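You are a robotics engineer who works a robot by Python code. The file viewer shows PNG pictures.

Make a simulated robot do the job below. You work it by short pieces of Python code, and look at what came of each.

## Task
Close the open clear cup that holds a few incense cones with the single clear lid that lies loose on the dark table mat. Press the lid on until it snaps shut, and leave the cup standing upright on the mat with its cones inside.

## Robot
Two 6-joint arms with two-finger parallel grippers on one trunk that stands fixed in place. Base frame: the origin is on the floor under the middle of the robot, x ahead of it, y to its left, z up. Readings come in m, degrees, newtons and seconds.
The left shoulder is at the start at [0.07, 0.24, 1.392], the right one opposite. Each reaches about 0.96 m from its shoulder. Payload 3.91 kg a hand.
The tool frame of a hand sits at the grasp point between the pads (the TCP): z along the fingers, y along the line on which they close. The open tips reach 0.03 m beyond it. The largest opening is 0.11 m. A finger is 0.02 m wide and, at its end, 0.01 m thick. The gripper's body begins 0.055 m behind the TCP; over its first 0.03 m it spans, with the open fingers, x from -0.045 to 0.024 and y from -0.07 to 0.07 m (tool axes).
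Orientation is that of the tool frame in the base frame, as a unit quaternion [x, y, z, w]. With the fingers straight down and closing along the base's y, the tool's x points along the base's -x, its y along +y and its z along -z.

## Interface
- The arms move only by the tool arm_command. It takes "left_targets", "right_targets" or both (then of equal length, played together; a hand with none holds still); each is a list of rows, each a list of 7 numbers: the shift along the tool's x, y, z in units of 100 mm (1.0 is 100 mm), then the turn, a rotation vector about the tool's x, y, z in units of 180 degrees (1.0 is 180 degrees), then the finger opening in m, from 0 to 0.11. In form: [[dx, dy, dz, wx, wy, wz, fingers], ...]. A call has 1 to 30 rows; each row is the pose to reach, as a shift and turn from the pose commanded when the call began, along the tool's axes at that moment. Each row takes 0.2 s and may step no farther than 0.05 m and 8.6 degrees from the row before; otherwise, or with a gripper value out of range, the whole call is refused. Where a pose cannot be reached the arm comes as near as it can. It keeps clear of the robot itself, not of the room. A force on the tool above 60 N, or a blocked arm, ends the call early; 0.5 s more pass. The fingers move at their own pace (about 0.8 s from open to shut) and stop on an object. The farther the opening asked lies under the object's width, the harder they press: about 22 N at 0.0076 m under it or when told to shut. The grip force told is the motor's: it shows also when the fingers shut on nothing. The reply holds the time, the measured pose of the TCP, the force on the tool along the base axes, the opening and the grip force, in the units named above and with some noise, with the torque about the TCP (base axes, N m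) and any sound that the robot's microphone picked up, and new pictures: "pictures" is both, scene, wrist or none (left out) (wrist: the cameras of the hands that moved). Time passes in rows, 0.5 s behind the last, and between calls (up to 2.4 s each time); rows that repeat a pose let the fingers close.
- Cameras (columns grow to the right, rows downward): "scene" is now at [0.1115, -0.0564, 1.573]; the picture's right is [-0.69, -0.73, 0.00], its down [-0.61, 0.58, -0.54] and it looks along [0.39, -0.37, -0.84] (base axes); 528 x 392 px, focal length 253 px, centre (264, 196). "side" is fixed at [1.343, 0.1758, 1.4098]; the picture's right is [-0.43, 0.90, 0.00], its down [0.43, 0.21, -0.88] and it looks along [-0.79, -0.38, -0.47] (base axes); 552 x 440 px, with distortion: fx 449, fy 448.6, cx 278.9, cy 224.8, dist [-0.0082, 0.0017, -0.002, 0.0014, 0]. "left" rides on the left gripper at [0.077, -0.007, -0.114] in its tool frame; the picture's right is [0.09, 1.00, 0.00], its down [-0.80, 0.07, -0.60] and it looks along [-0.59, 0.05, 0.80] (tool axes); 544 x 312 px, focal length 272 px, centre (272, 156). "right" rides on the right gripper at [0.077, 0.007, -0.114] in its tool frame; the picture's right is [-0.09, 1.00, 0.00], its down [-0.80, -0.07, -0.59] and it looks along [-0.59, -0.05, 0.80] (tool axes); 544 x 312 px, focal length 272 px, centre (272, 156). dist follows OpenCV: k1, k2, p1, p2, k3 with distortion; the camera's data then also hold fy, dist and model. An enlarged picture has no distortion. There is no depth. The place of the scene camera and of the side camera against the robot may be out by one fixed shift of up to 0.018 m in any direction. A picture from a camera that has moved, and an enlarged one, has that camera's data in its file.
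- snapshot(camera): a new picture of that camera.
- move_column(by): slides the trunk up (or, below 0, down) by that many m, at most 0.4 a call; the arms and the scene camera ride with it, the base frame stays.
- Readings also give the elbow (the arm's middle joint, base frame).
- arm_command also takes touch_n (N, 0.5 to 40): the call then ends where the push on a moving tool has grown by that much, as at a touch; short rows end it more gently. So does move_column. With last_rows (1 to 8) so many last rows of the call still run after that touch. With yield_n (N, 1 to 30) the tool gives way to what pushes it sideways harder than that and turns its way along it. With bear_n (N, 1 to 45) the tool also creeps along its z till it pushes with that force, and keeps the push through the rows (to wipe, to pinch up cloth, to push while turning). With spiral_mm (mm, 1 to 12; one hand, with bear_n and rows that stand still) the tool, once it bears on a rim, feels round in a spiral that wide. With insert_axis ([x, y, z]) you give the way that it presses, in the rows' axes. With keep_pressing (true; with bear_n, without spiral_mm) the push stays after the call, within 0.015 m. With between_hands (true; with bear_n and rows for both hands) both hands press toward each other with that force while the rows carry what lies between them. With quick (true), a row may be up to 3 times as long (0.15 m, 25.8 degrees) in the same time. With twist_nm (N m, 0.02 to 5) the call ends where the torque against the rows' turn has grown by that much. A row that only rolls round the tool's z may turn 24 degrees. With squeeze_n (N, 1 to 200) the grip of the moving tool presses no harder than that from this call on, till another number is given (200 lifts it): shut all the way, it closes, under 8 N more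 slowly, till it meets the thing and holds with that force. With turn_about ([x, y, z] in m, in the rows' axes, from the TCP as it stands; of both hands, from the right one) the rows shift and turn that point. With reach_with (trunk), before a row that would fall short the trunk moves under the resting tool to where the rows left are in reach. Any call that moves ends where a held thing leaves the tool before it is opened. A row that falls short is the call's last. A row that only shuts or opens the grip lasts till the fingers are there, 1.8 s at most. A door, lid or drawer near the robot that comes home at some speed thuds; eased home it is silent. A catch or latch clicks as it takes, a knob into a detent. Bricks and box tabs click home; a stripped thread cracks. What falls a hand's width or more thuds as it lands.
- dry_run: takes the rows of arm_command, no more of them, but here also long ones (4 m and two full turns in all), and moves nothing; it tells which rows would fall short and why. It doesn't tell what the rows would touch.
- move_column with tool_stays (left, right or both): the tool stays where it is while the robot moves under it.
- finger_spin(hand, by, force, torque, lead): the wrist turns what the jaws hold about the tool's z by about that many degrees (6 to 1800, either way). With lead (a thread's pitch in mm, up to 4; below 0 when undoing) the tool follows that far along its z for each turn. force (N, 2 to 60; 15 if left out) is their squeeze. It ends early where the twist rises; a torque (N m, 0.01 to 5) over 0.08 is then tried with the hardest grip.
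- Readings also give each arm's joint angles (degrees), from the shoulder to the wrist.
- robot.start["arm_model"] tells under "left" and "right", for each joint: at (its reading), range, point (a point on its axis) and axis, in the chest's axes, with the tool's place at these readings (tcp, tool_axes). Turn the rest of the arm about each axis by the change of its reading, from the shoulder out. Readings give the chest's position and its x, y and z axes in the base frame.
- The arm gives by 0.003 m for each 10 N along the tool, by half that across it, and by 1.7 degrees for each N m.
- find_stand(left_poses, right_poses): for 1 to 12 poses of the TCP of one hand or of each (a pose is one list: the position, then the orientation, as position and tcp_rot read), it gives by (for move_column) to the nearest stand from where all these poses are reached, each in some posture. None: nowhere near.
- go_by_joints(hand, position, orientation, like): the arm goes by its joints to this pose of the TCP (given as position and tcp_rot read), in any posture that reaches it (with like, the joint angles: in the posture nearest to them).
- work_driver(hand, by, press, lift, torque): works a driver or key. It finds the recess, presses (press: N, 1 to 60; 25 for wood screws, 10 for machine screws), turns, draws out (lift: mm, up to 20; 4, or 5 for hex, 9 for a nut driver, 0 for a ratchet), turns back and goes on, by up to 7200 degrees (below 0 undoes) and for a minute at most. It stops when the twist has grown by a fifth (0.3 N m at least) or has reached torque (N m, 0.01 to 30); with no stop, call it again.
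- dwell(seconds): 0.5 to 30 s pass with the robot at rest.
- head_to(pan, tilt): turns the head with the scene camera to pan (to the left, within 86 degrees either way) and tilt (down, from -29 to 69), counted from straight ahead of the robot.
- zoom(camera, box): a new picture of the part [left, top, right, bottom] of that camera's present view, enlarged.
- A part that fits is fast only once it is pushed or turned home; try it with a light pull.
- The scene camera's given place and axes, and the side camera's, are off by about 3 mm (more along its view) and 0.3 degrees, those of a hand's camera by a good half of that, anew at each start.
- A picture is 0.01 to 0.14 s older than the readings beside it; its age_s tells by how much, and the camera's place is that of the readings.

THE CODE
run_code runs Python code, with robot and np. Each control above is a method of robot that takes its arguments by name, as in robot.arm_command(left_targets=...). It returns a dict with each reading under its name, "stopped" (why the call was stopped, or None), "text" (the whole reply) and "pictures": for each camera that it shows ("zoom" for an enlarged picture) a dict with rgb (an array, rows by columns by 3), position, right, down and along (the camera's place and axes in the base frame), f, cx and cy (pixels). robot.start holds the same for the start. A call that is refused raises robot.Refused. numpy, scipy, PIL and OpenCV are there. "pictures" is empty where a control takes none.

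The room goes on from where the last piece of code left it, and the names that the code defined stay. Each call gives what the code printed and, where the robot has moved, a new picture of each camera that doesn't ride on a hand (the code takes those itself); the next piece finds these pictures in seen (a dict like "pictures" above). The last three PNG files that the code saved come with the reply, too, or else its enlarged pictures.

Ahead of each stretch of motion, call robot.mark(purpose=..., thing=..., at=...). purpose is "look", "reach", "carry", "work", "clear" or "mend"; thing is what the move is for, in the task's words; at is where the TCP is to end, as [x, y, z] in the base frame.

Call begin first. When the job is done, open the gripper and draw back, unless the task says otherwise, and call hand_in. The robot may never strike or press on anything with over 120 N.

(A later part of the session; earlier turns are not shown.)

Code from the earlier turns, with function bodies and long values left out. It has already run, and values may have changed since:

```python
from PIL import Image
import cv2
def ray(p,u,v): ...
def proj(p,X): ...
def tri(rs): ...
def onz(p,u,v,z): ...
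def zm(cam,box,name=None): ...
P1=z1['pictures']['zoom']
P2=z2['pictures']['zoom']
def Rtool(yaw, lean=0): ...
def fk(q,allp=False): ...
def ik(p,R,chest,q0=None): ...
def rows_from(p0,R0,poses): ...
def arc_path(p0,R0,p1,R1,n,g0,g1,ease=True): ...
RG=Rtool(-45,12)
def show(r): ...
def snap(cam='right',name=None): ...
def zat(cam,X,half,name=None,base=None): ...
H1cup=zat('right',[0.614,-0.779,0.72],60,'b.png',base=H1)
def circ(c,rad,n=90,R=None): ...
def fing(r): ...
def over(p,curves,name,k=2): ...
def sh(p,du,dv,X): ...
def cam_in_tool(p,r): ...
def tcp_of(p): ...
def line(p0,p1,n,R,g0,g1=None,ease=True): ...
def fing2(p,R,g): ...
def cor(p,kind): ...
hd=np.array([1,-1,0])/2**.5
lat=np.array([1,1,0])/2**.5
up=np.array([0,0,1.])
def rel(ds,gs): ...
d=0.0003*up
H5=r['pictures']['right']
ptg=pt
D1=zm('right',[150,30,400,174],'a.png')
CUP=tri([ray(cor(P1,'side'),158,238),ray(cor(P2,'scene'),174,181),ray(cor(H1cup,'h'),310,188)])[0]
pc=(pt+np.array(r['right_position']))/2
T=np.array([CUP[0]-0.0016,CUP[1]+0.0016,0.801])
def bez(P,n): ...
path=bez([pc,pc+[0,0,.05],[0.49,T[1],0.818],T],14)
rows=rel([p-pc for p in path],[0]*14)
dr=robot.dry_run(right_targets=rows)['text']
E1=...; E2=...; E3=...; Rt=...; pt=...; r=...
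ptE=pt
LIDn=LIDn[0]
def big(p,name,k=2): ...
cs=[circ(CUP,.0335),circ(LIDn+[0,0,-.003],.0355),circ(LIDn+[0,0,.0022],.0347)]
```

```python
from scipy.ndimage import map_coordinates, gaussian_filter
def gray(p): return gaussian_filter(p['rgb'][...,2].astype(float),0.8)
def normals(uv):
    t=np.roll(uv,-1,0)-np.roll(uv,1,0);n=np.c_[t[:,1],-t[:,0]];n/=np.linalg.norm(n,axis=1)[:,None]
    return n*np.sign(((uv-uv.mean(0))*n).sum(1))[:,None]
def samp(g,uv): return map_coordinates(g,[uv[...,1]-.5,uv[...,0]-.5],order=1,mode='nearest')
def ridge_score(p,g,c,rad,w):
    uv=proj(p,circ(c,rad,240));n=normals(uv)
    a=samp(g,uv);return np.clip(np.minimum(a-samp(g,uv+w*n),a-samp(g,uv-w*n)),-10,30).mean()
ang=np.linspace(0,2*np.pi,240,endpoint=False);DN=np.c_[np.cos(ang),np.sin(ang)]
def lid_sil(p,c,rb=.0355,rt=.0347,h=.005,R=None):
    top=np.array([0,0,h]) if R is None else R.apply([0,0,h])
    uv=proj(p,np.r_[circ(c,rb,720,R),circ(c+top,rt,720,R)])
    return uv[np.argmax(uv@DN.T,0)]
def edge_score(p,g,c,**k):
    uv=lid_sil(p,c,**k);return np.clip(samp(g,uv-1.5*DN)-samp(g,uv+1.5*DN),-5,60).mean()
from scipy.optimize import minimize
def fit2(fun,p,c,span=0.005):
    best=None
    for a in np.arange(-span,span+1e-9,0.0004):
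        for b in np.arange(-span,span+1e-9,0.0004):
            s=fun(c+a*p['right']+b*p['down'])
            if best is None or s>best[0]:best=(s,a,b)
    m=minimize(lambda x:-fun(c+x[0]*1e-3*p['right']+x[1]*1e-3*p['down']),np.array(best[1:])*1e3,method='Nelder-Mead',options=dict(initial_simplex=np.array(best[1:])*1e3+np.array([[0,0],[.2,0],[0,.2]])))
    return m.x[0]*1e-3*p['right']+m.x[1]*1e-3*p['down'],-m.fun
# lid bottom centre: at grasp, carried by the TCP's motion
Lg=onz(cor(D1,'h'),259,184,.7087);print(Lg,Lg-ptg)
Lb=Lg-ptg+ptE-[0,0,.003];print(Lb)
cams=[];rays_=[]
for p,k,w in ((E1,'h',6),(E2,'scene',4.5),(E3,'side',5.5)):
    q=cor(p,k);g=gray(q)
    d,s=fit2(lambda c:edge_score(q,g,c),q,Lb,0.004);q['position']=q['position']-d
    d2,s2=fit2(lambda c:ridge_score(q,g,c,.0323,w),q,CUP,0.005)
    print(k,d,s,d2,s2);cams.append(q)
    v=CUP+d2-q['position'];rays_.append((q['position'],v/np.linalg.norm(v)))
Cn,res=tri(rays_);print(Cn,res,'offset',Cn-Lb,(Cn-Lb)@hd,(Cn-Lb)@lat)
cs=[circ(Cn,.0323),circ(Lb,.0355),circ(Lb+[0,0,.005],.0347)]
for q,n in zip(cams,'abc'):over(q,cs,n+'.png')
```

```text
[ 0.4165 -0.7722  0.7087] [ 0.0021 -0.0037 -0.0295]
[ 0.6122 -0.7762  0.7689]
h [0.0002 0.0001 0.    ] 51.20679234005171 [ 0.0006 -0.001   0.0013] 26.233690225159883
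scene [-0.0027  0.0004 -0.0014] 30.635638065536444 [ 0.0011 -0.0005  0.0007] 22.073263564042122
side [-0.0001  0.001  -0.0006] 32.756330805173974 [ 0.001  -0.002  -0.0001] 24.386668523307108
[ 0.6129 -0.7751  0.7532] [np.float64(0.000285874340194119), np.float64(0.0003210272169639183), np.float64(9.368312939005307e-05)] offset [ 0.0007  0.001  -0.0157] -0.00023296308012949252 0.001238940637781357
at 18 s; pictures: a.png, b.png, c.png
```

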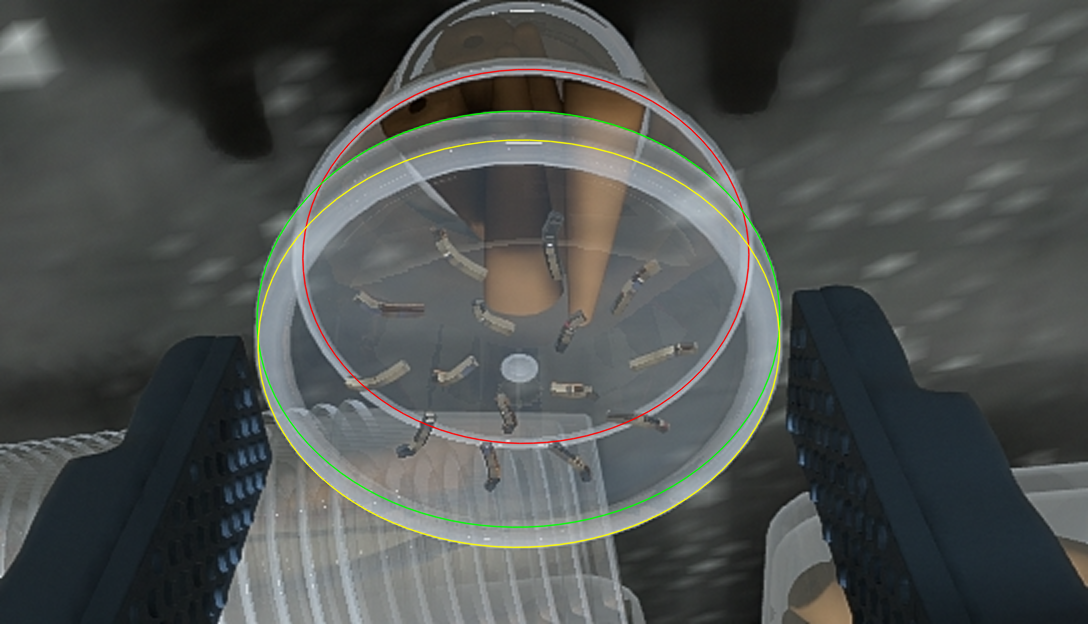

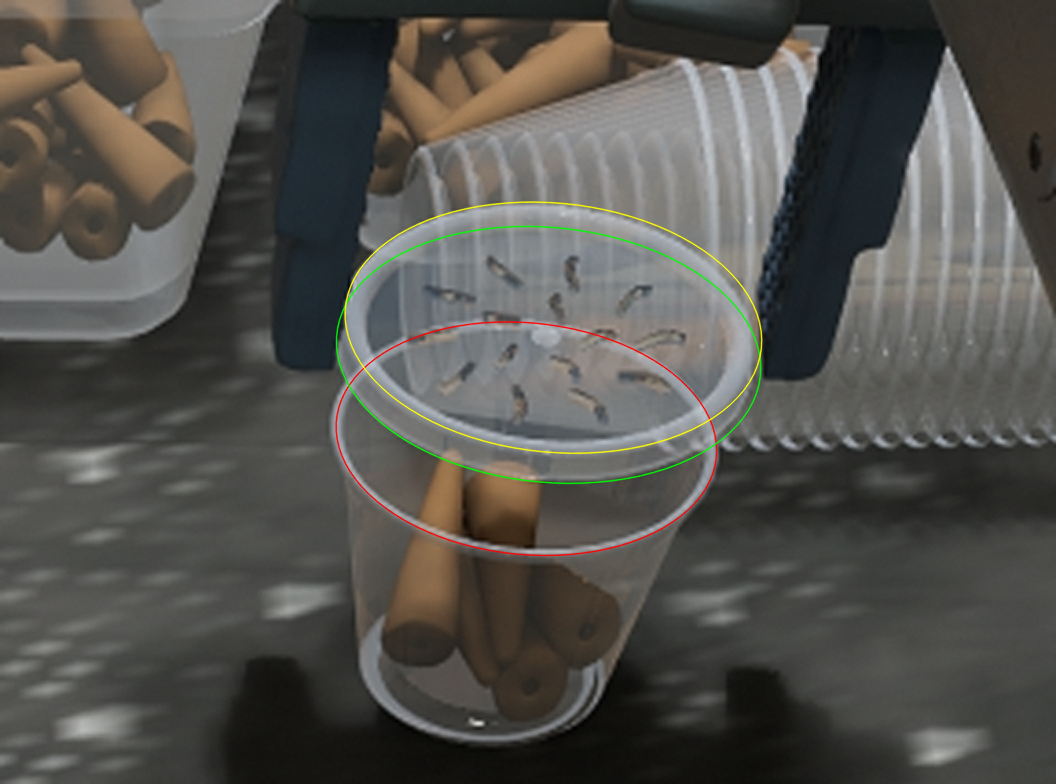

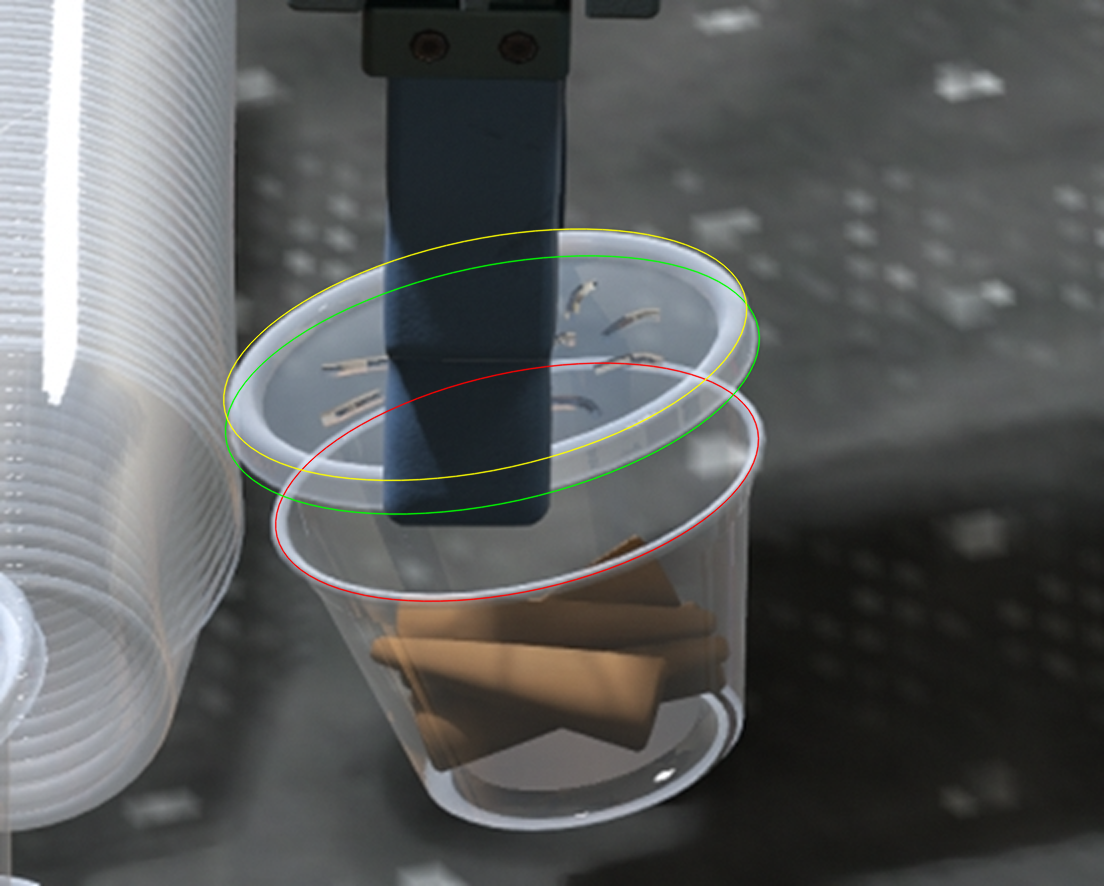

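```python
d=-0.0003*hd+0.0009*lat-0.0135*up
robot.mark(purpose='carry',thing='clear lid',at=list(map(float,ptE+d)))
r=robot.arm_command(right_targets=rel([d*.25,d*.6,d*.88,d],[0]*4),pictures='wrist');show(r)
H7=r['pictures']['right'];pt,Rt=tcp_of(H7);print(pt,(Rt*RG.inv()).as_rotvec(degrees=True))
def look3():
    return zm('right',[150,30,400,174],'a.png'),zat('scene',CUP,24,'b.png'),zat('side',CUP,28,'c.png')
def measure(F,pt,draw=True):
    Lb=Lg-ptg+pt-[0,0,.003];cams=[];rays_=[]
    for p,k,w,sc in zip(F,('h','scene','side'),(6,4.5,5.5),(1.006,.988,.988)):
        q=cor(p,k);g=gray(q)
        d,s=fit2(lambda c:edge_score(q,g,c,rb=.0355*sc,rt=.0347*sc),q,Lb,0.004);q['position']=q['position']-d
        d2,s2=fit2(lambda c:ridge_score(q,g,c,.0327*sc,w),q,Cn,0.003)
        print(k,d,s,d2,s2);cams.append(q)
        v=Cn+d2-q['position'];rays_.append((q['position'],v/np.linalg.norm(v)))
    Cc,res=tri(rays_);print(Cc,res,'offset',Cc-Lb,(Cc-Lb)@hd,(Cc-Lb)@lat)
    cs=[circ(Cc,.0325),circ(Lb,.0355),circ(Lb+[0,0,.005],.0347)]
    for q,n in zip(cams,'abc'):over(q,cs if draw else [],n+'.png')
    return cams,Cc,Lb
F=look3();mF=measure(F,pt,False);ptF=pt;rF=r
```

```text
stopped None
time 18.9
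right_position [0.6102, -0.7717, 0.7872]
right_tcp_rot [0.381, 0.919, -0.04, 0.096]
right_contact_force [0.0, -0.3, 0.3]
right_ft_torque [-0.02, -0.01, -0.01]
right_finger_gap 0.0714
right_gripper_force 8.6
right_joint angles [44.4, 46.2, 0.0, 40.9, 28.8, -82.9, 11.8]
chest position [0.003, -0.0025, 1.1512]
[ 0.6105 -0.7717  0.7881] [ 0.061  -0.     -0.0432]
h [0.0003 0.0001 0.0001] 57.16295340703474 [ 0.0003 -0.0006  0.0008] 19.733925062910217
scene [-0.0028  0.0013 -0.0019] 51.17100010162846 [ 0.0004 -0.0006  0.0005] 20.104992588363483
side [-0.0005  0.002  -0.0008] 53.043532150672014 [ 0.0002 -0.0011  0.0006] 18.801418915189576
[ 0.6133 -0.7758  0.7538] [np.float64(2.3620878141049325e-05), np.float64(0.00021776396241138918), np.float64(0.00020788218964852556)] offset [ 0.0007 -0.0005 -0.0018] 0.0008250142682849676 0.00014471817339008566
at 19 s; pictures: scene, side, a.png, b.png, c.png
```

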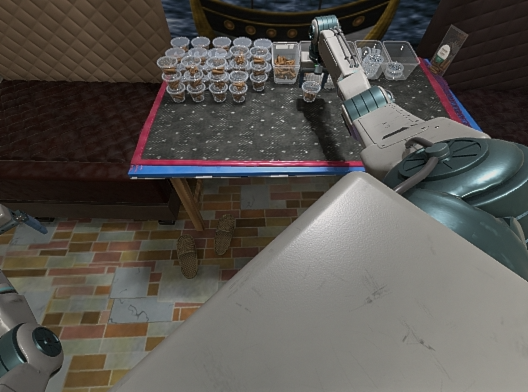

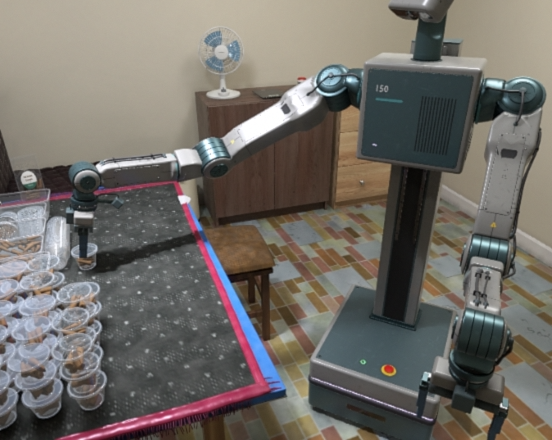

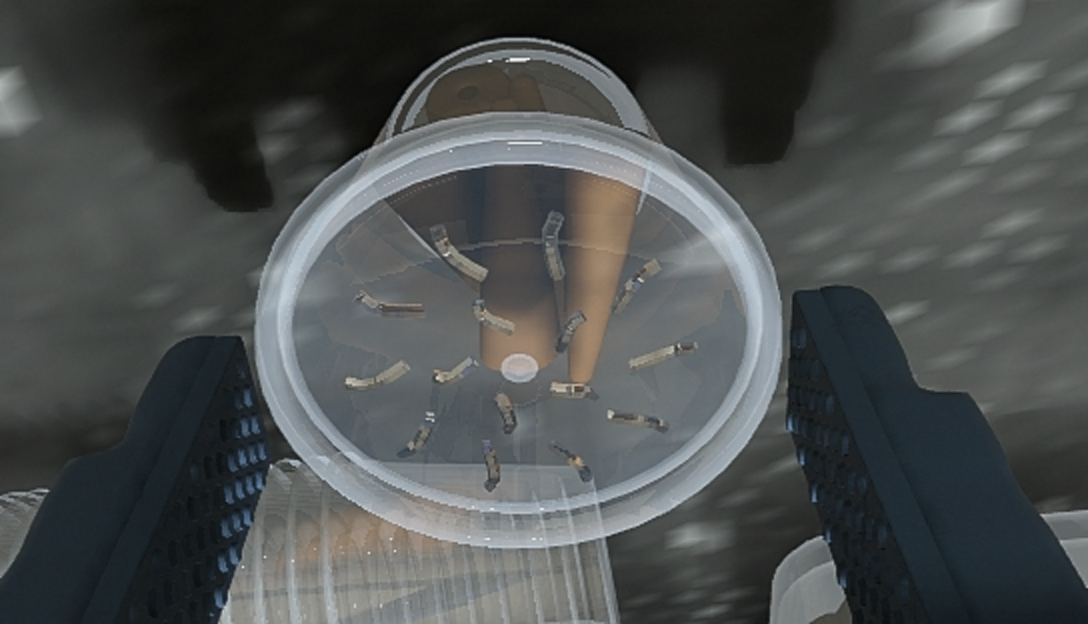

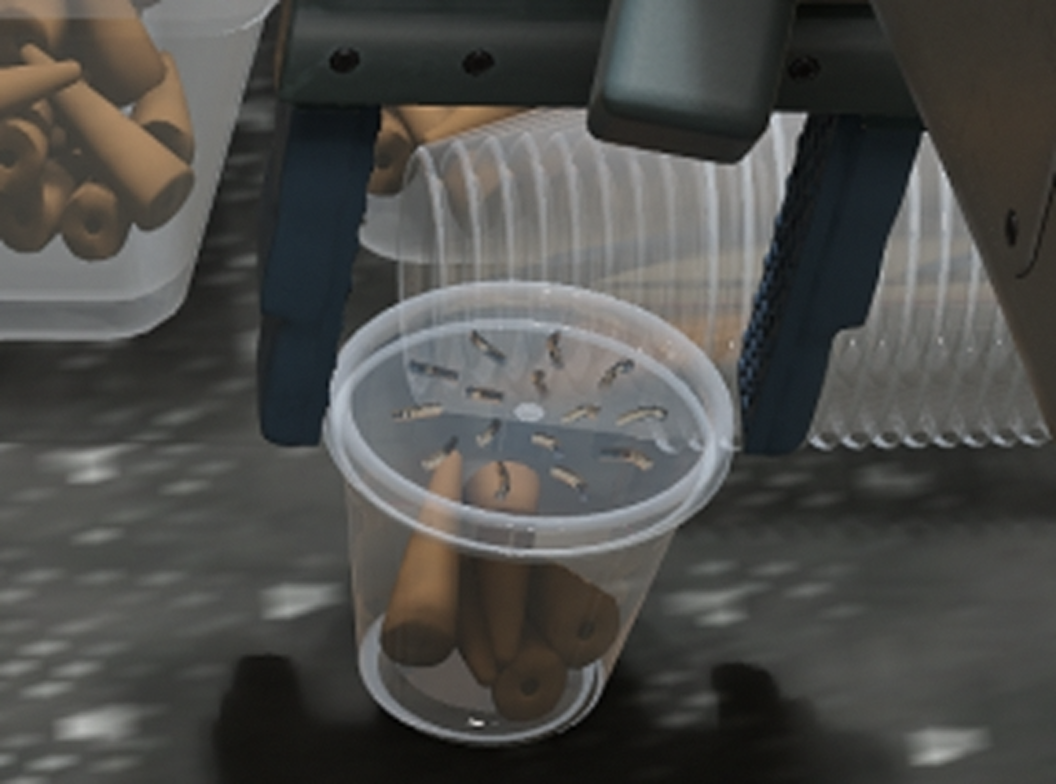

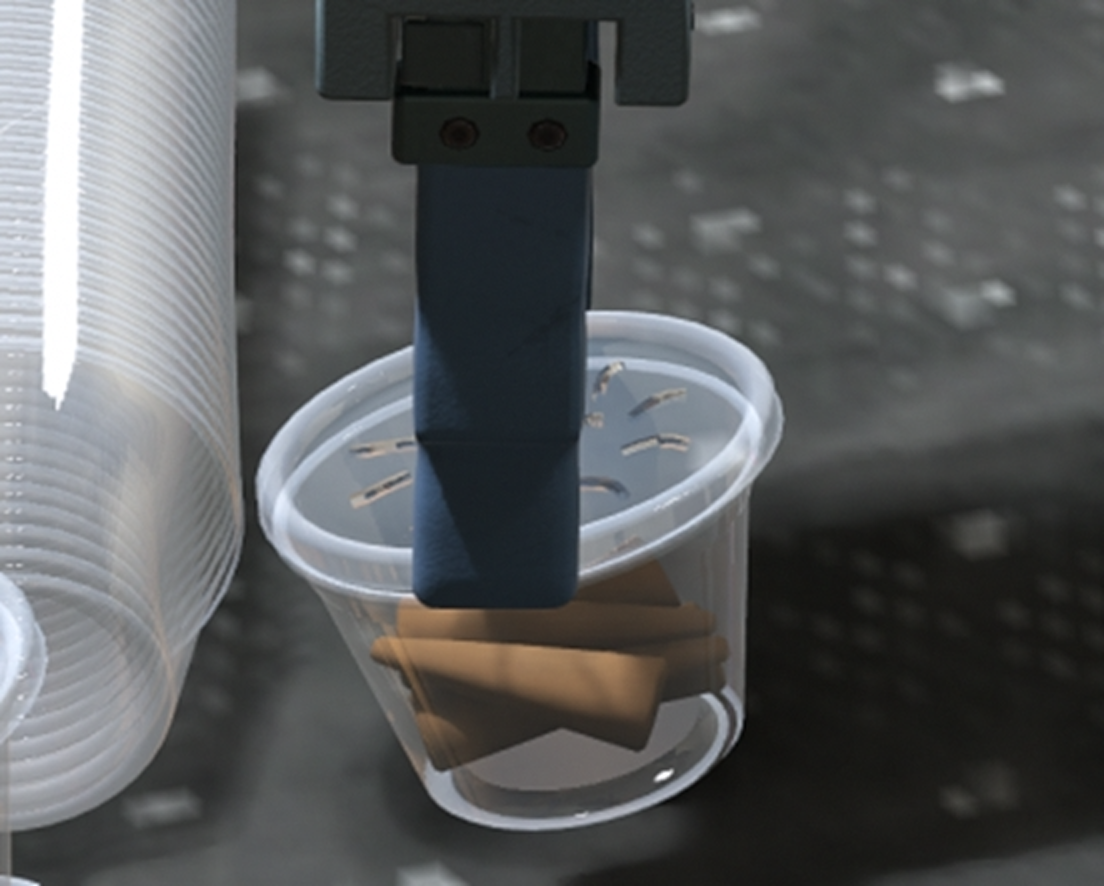

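```python
dl=0.0007*hd+0.0001*lat
robot.mark(purpose='work',thing='clear lid',at=list(map(float,ptF+dl-0.0065*up)))
ds=[dl*min(1,(i+1)/1.5)-up*0.0065*(i+1)/7 for i in range(7)]
r=robot.arm_command(right_targets=rel(ds,[0]*7),pictures='wrist');print(r['text'][r['text'].find('right_position'):])
H8=r['pictures']['right'];pt,Rt=tcp_of(H8);print(pt,(Rt*RG.inv()).as_rotvec(degrees=True))
G3=look3()
for q,n in zip(G3,'abc'):big(q,n+'.png')
```

```text
right_position: [0.6127, -0.7718, 0.7824]
right_tcp_rot: [0.381, 0.919, -0.041, 0.097]
right_contact_force: [0.2, -0.8, 4.4]
right_ft_torque: [-0.03, 0.05, 0.0]
right_finger_gap: 0.0714
right_gripper_force: 8.7
right_joint angles: [44.7, 45.9, 0.0, 39.7, 28.4, -81.9, 11.5]
right_elbow: [0.2844, -0.5339, 0.9633]
right joints allow a turn about the tool's z of: [160.0, -180.0]
trunk travel left (down, up): [-0.647, 0.293]
chest position: [0.0027, 0.0, 1.151]
chest axes: [[1.0, 0.0, -0.0029], [0.0, 1.0, 0.0008], [0.0029, -0.0008, 1.0]]
head pan, tilt: [-43.4, 57.5]
[ 0.6096 -0.7713  0.7831] [-0.1002 -0.0063 -0.1487]
at 21 s; pictures: scene, side, a.png, b.png, c.png
```

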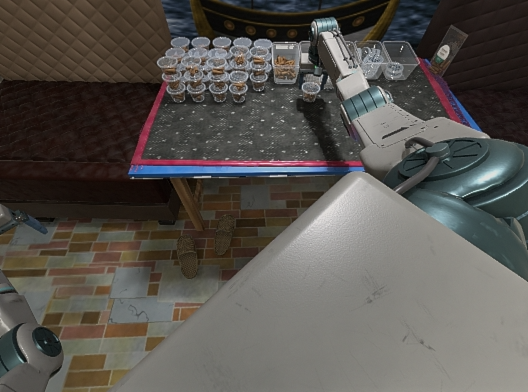

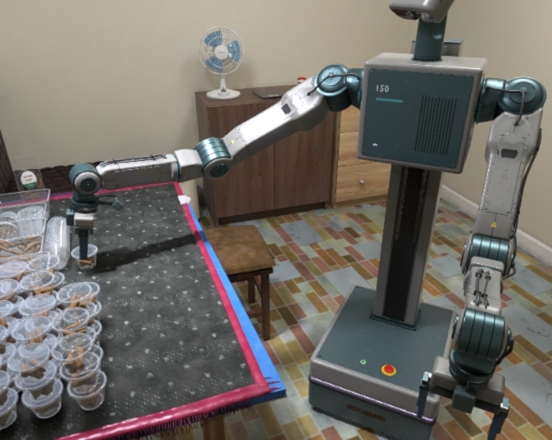

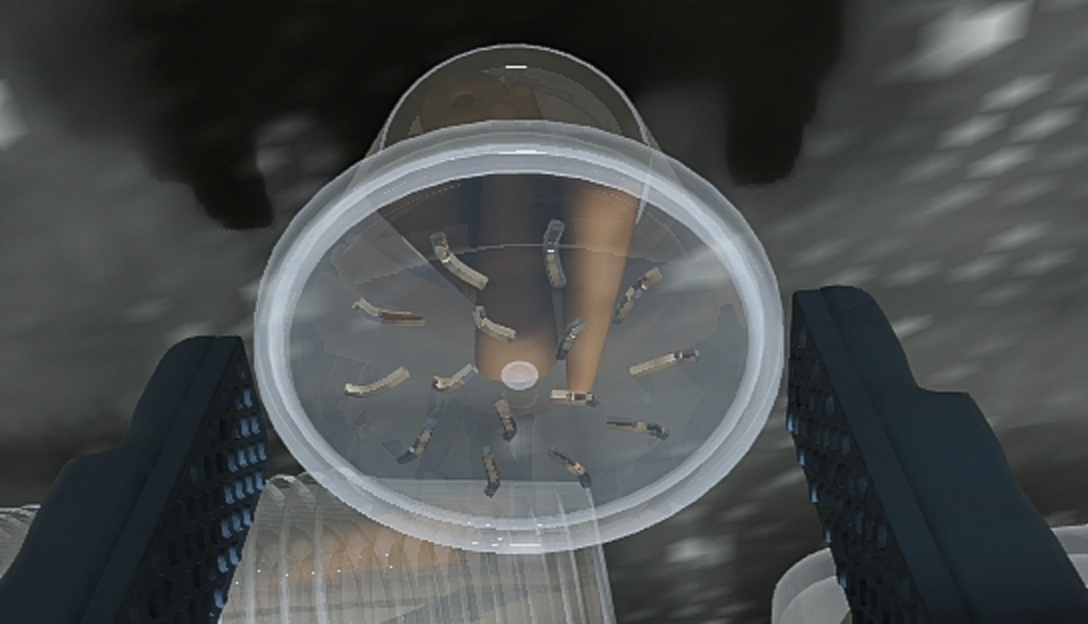

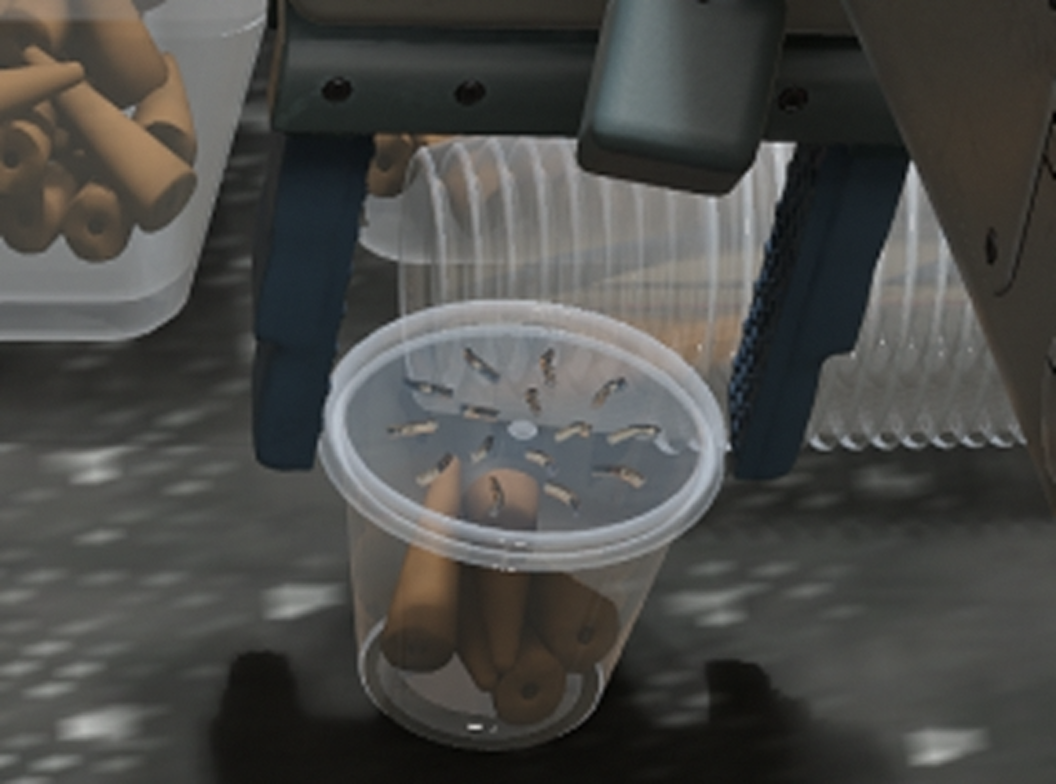

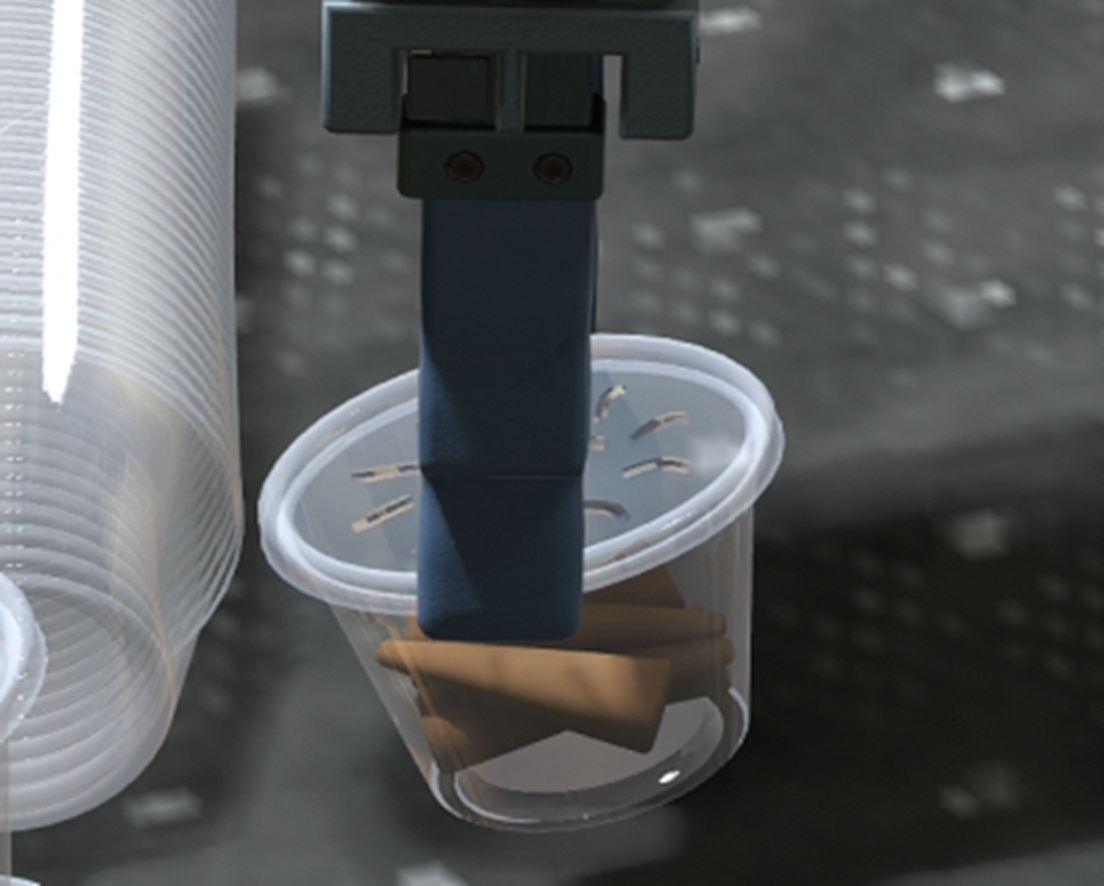

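```python
print(r['text'][:120], [k for k in r.keys()])
pG=(pt+np.array(r['right_position']))/2
dE=0.0068*hd+0.0145*up
robot.mark(purpose='reach',thing='clear lid',at=list(map(float,pG+dE)))
ds=[0*up,0.004*up,0.010*up+0.001*hd,0.0145*up+0.003*hd,0.0155*up+0.005*hd,0.015*up+0.0063*hd,dE]
gs=[0.081,0.081,0.081,0.081,0.066,0.054,0.054]
r=robot.arm_command(right_targets=rel(ds,gs),pictures='wrist');print(r['text'][r['text'].find('right_position'):])
H9=r['pictures']['right'];pt,Rt=tcp_of(H9);print(pt,(Rt*RG.inv()).as_rotvec(degrees=True))
J3=look3()
for q,n in zip(J3,'abc'):big(q,n+'.png')
```

```text
time: 20.6
left_position: [0.7238, 0.239, 0.7443]
left_tcp_rot: [-0.001, 1.0, 0.001, -0.001]
left_contact_force: [-0.1,  ['stopped', 'text', 'time', 'left_position', 'left_tcp_rot', 'left_contact_force', 'left_ft_torque', 'left_finger_gap', 'left_gripper_force', 'left_joint angles', 'left_elbow', 'right_position', 'right_tcp_rot', 'right_contact_force', 'right_ft_torque', 'right_finger_gap', 'right_gripper_force', 'right_joint angles', 'right_elbow', "right joints allow a turn about the tool's z of", 'trunk travel left (down, up)', 'chest position', 'chest axes', 'head pan, tilt', 'pictures']
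right_position: [0.6166, -0.7768, 0.7929]
right_tcp_rot: [0.38, 0.919, -0.04, 0.097]
right_contact_force: [0.1, -0.3, -1.0]
right_ft_torque: [0.02, 0.0, -0.01]
right_finger_gap: 0.0613
right_gripper_force: 0.1
right_joint angles: [47.3, 45.9, 0.0, 37.8, 27.2, -82.4, 10.3]
right_elbow: [0.2955, -0.535, 0.9744]
right joints allow a turn about the tool's z of: [160.0, -180.0]
trunk travel left (down, up): [-0.647, 0.293]
chest position: [0.0031, -0.0007, 1.1528]
chest axes: [[1.0, 0.0, -0.0036], [0.0, 1.0, 0.0016], [0.0036, -0.0016, 1.0]]
head pan, tilt: [-43.4, 57.5]
[ 0.616  -0.7751  0.7937] [-0.0204  0.198   0.0033]
at 24 s; pictures: scene, side, a.png, b.png, c.png
```

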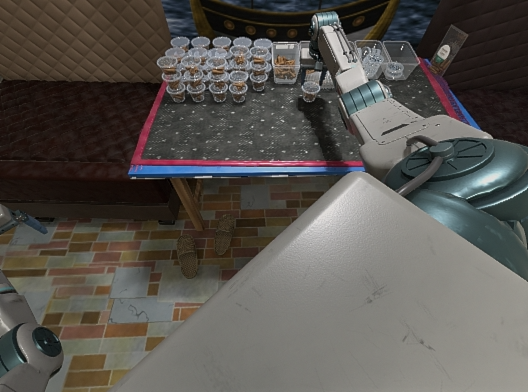

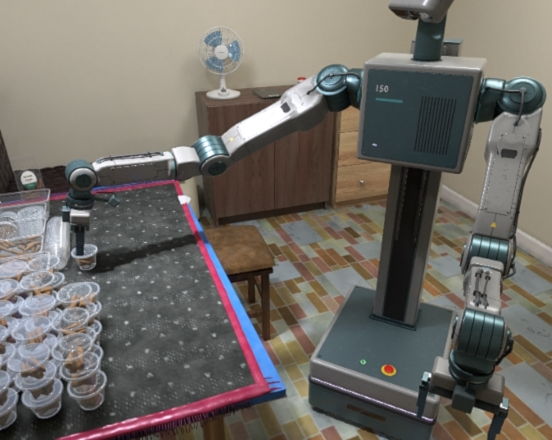

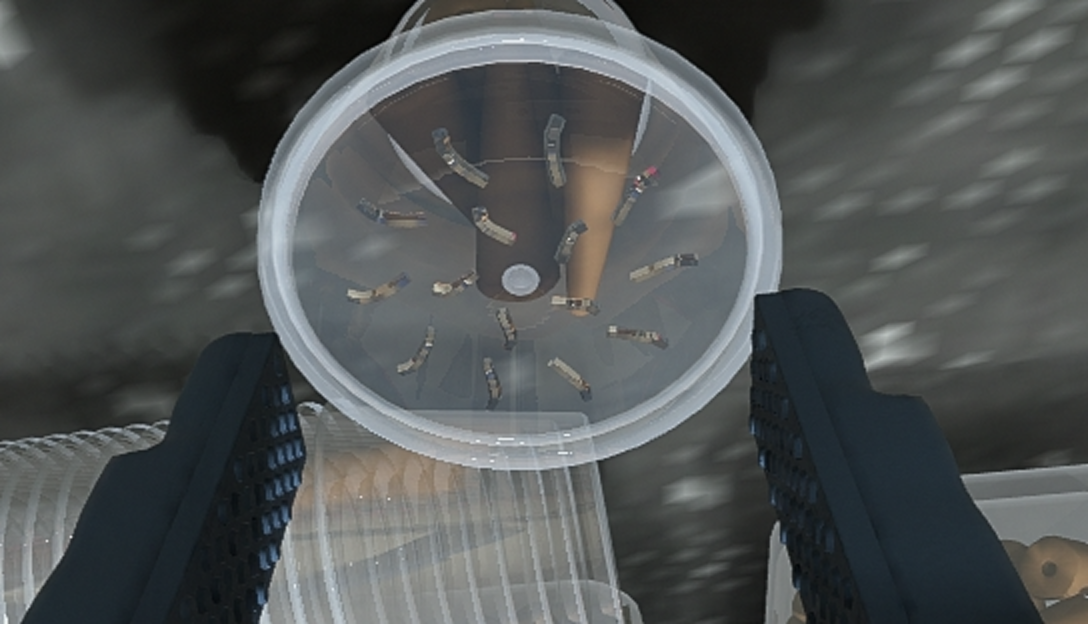

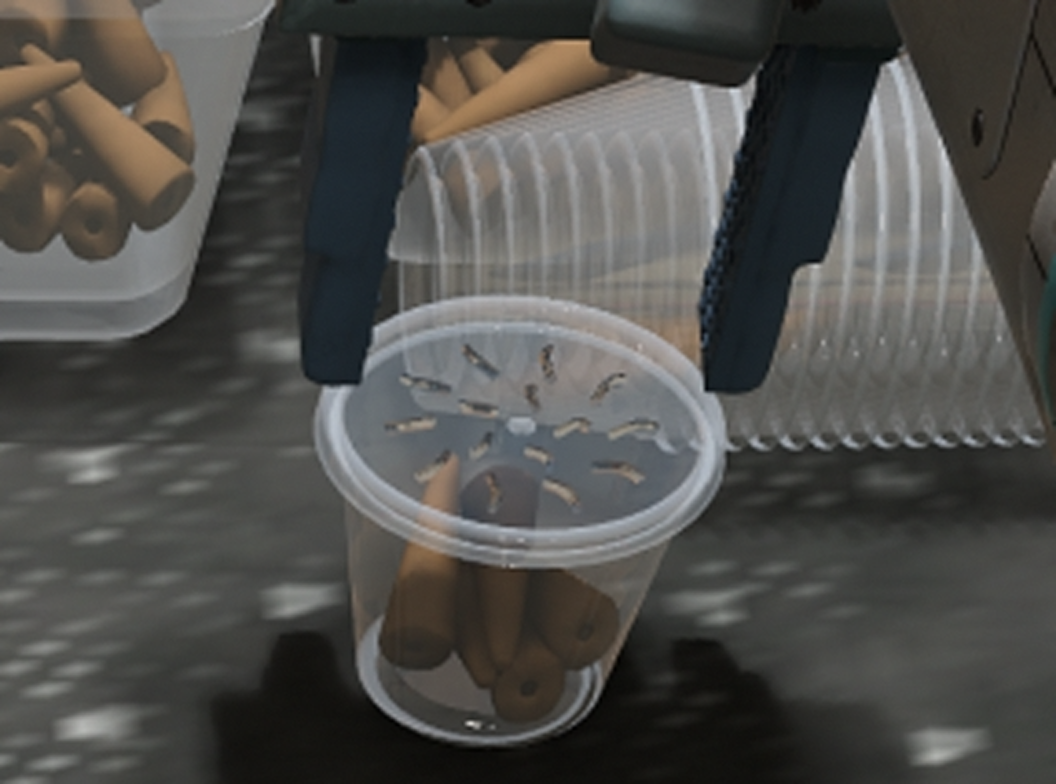

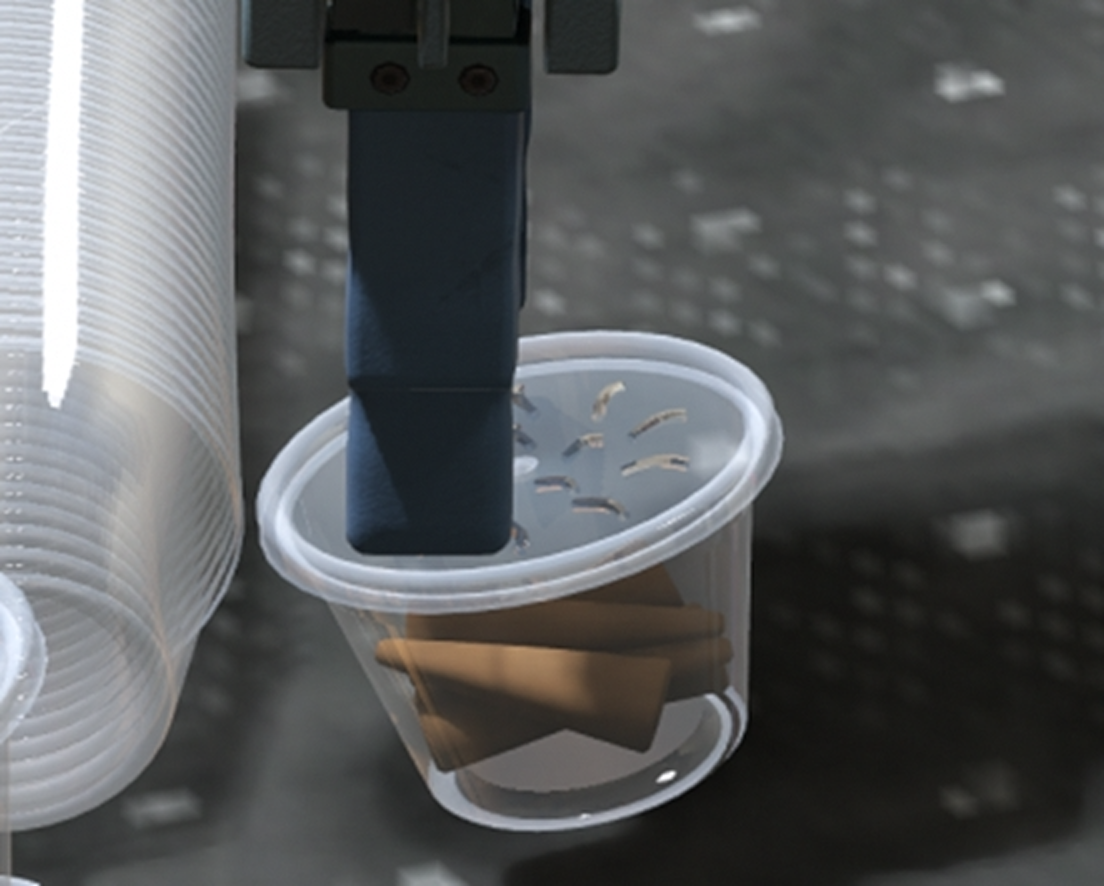

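```python
pJ=(pt+np.array(r['right_position']))/2;ptJ=pt
robot.mark(purpose='work',thing='clear lid',at=list(map(float,pJ-0.009*up)))
ds=[-up*z*1e-3 for z in [1.5,3,4,5,6,7,8,9,10,11,12,13,14,15,16]]
r=robot.arm_command(right_targets=rel(ds,[0.054]*len(ds)),touch_n=20,pictures='wrist');print(r['stopped']);print(r['text'][r['text'].find('right_position'):])
H10=r['pictures']['right'];pt,Rt=tcp_of(H10);print(pt,(Rt*RG.inv()).as_rotvec(degrees=True))
K3=look3()
for q,n in zip(K3,'abc'):big(q,n+'.png')
```

```text
None
right_position: [0.6151, -0.7769, 0.787]
right_tcp_rot: [0.38, 0.919, -0.043, 0.097]
right_contact_force: [-0.5, 1.1, 13.5]
right_ft_torque: [-0.03, 0.13, 0.02]
right_finger_gap: 0.0545
right_gripper_force: 0.2
right_joint angles: [47.8, 45.4, 0.0, 35.7, 26.5, -80.8, 9.6]
right_elbow: [0.2955, -0.534, 0.975]
right joints allow a turn about the tool's z of: [160.0, -180.0]
trunk travel left (down, up): [-0.647, 0.293]
chest position: [0.0019, 0.0021, 1.1517]
chest axes: [[1.0, 0.0001, -0.0017], [-0.0001, 1.0, -0.0009], [0.0017, 0.0009, 1.0]]
head pan, tilt: [-43.4, 57.5]
heard: snap
[ 0.6146 -0.7754  0.7883] [-0.2288 -0.0074 -0.0517]
at 27 s; pictures: scene, side, a.png, b.png, c.png
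```

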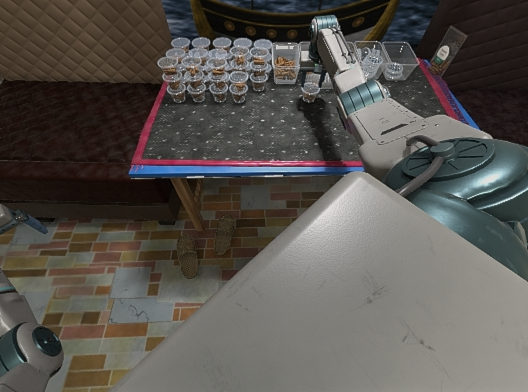

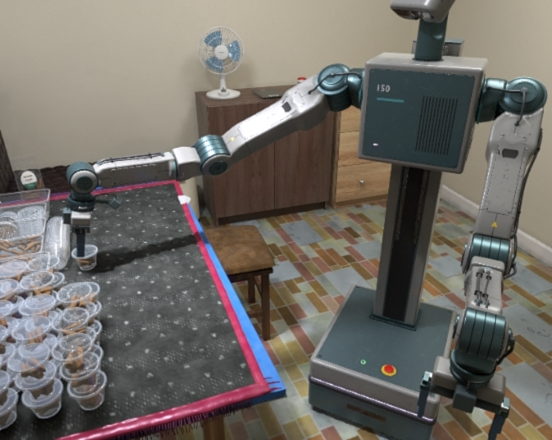

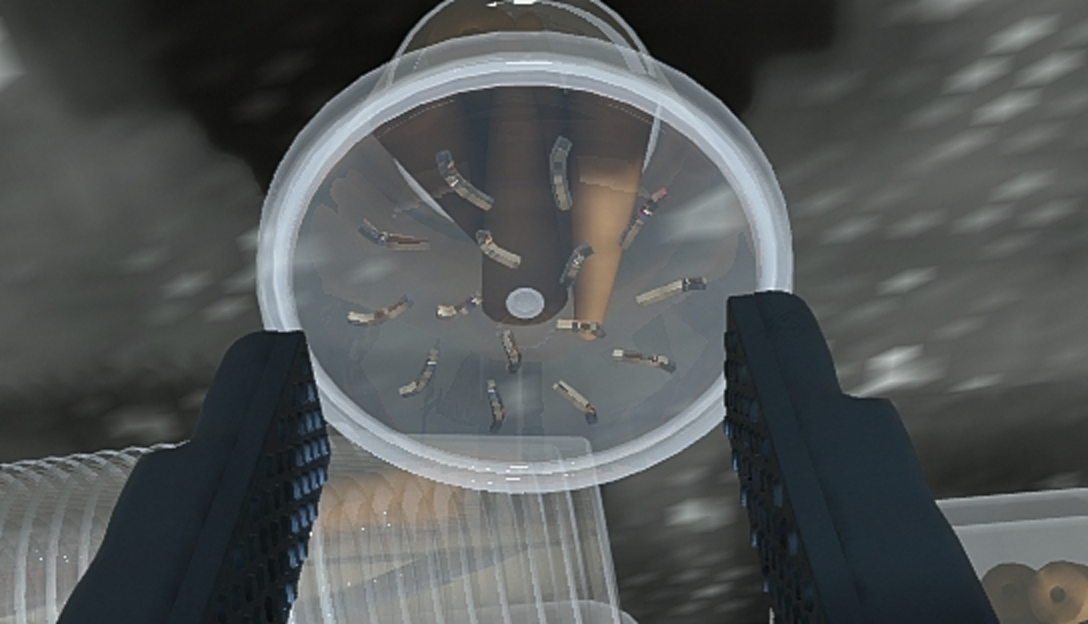

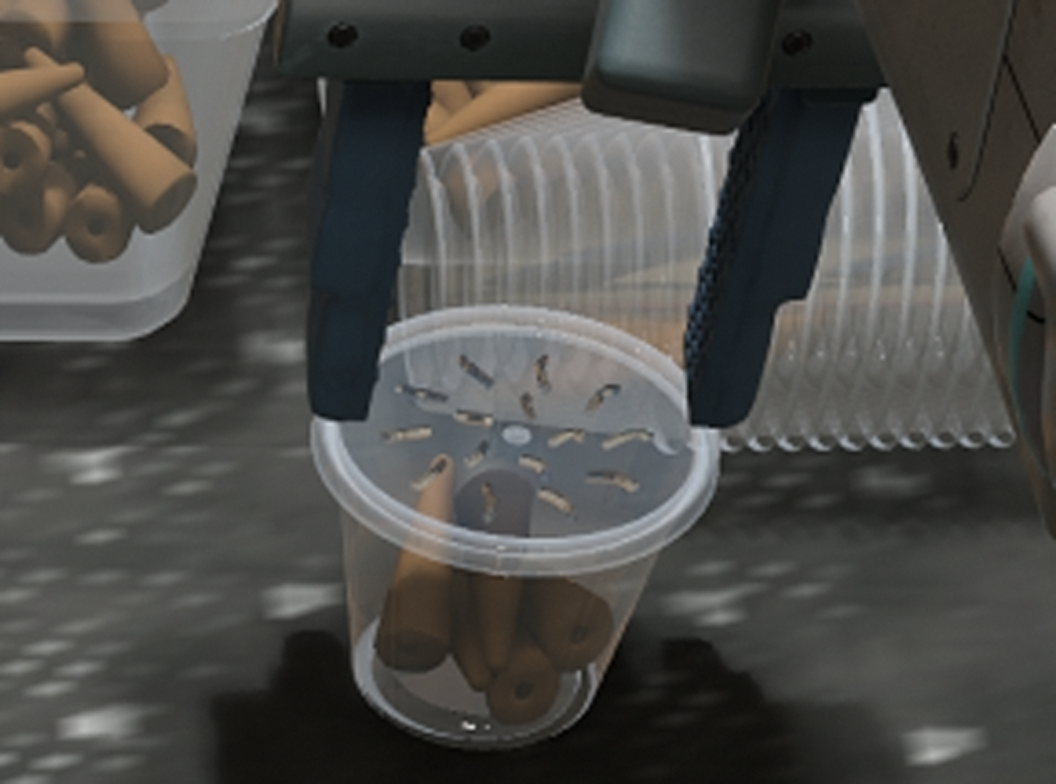

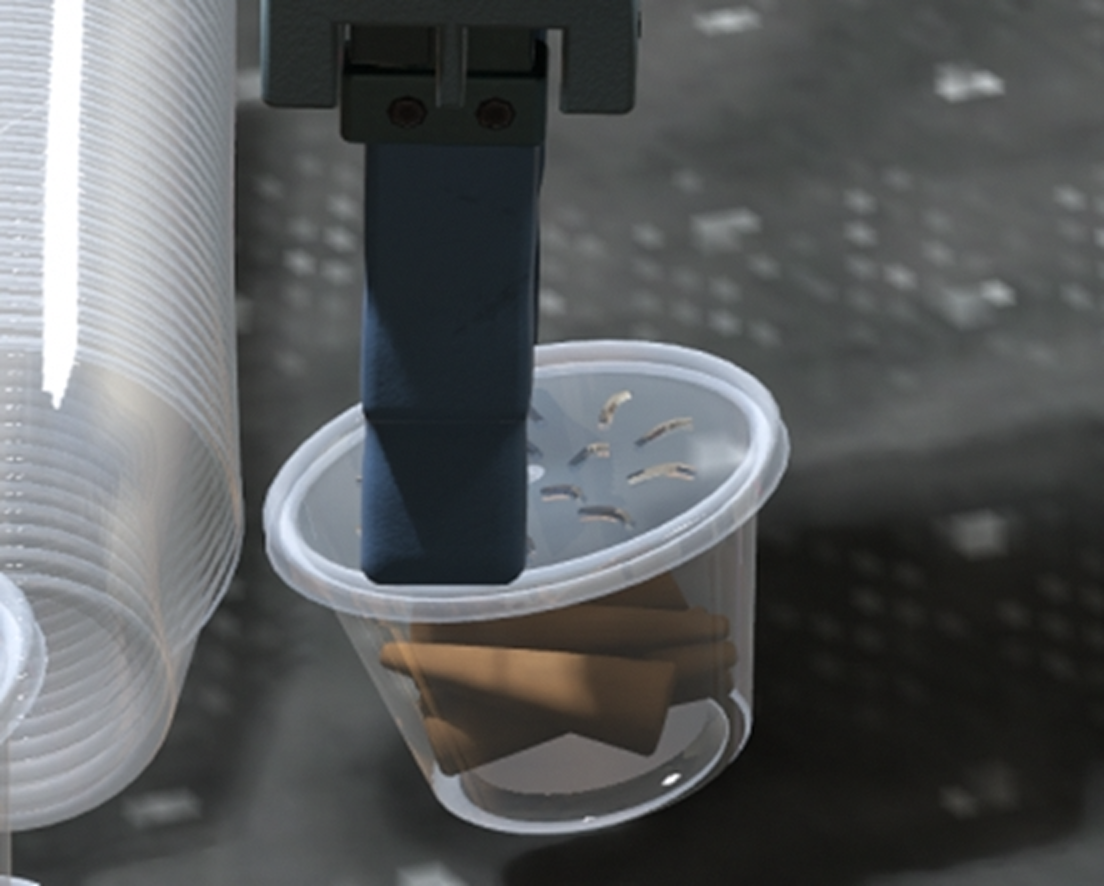

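```python
pK=(pt+np.array(r['right_position']))/2
dh=-0.0068*hd+0.001*lat
robot.mark(purpose='reach',thing='clear lid',at=[float(pJ[0]+dh[0]),float(pJ[1]+dh[1]),0.781])
ds=[0.005*up,0.0105*up,0.0145*up,0.015*up+dh*.5,0.014*up+dh]
r=robot.arm_command(right_targets=rel(ds,[.054,.054,.054,.082,.082]),pictures='wrist');show(r)
pt,Rt=tcp_of(r['pictures']['right']);print(pt)
L3=look3()
```

```text
stopped None
time 28.6
right_position [0.6106, -0.7705, 0.7927]
right_tcp_rot [0.379, 0.92, -0.04, 0.093]
right_contact_force [-1.4, -0.2, 0.2]
right_ft_torque [-0.01, 0.02, -0.01]
right_finger_gap 0.0824
right_gripper_force 0.0
right_joint angles [45.1, 46.2, 0.0, 41.0, 28.3, -83.7, 11.7]
chest position [0.004, -0.0013, 1.1513]
[ 0.6103 -0.7704  0.7928]
at 29 s; pictures: scene, side, a.png, b.png, c.png
```

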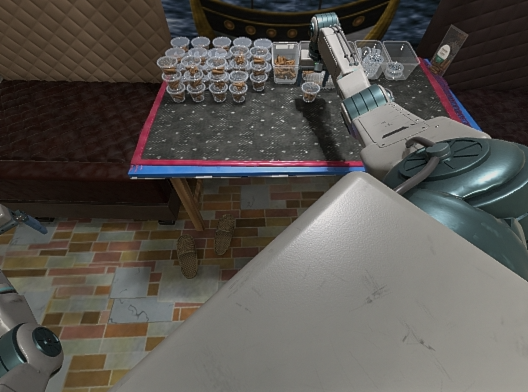

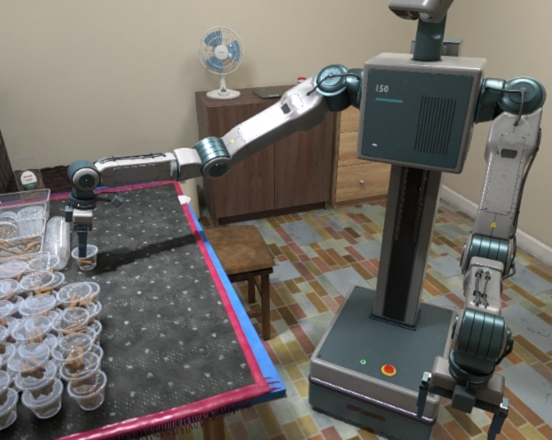

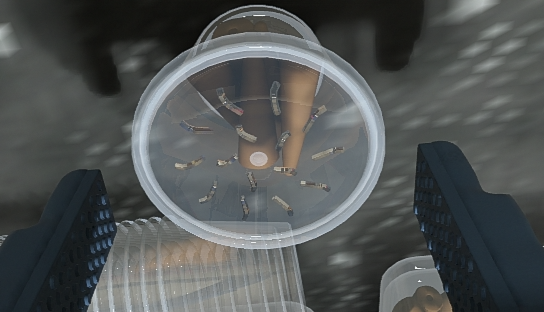

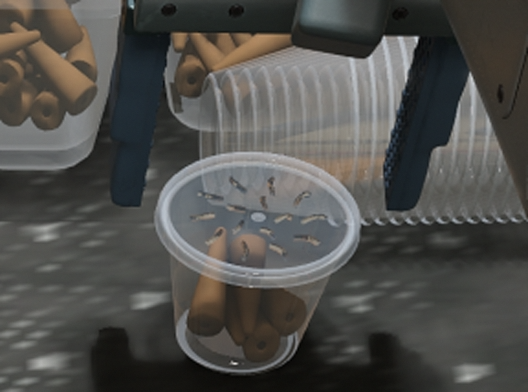

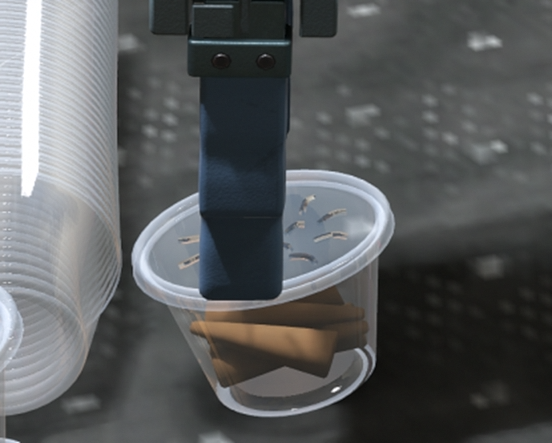

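```python
pL=(pt+np.array(r['right_position']))/2
d=-0.0128*up
r=robot.arm_command(right_targets=rel([d*.3,d*.7,d,d],[.082,.082,.082,0.0]),squeeze_n=10,pictures='wrist');show(r)
pt,Rt=tcp_of(r['pictures']['right']);print(pt);pM=(pt+np.array(r['right_position']))/2
M3=look3()
if r['right_gripper_force']>4 and 0.068<r['right_finger_gap']<0.074:
    robot.mark(purpose='work',thing='clear lid',at=list(map(float,pM+0.009*up)))
    d=0.010*up
    r=robot.arm_command(right_targets=rel([d*.2,d*.5,d*.8,d],[0]*4),pictures='wrist');show(r);print(r.get('heard'))
    pt,Rt=tcp_of(r['pictures']['right']);print(pt)
    N3=look3()
    for q,n in zip(N3,'abc'):big(q,n+'.png')
```

```text
stopped None
time 30.8
right_position [0.6117, -0.7716, 0.779]
right_tcp_rot [0.378, 0.92, -0.041, 0.095]
right_contact_force [0.2, -0.3, 0.4]
right_ft_torque [0.01, 0.02, 0.0]
right_finger_gap 0.0717
right_gripper_force 8.2
right_joint angles [44.7, 45.7, 0.0, 39.4, 28.3, -81.8, 11.3]
chest position [0.004, -0.0011, 1.1513]
[ 0.611  -0.7708  0.7797]
stopped None
time 32.0
right_position [0.6107, -0.7712, 0.7899]
right_tcp_rot [0.378, 0.92, -0.041, 0.095]
right_contact_force [0.7, -0.1, 0.2]
right_ft_torque [0.04, -0.02, -0.04]
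right_finger_gap 0.0717
right_gripper_force 8.5
right_joint angles [44.8, 46.2, 0.0, 40.7, 28.4, -83.1, 11.6]
chest position [0.004, -0.0011, 1.1513]
None
[ 0.6108 -0.771   0.7898]
at 32 s; pictures: scene, side, a.png, b.png, c.png
```

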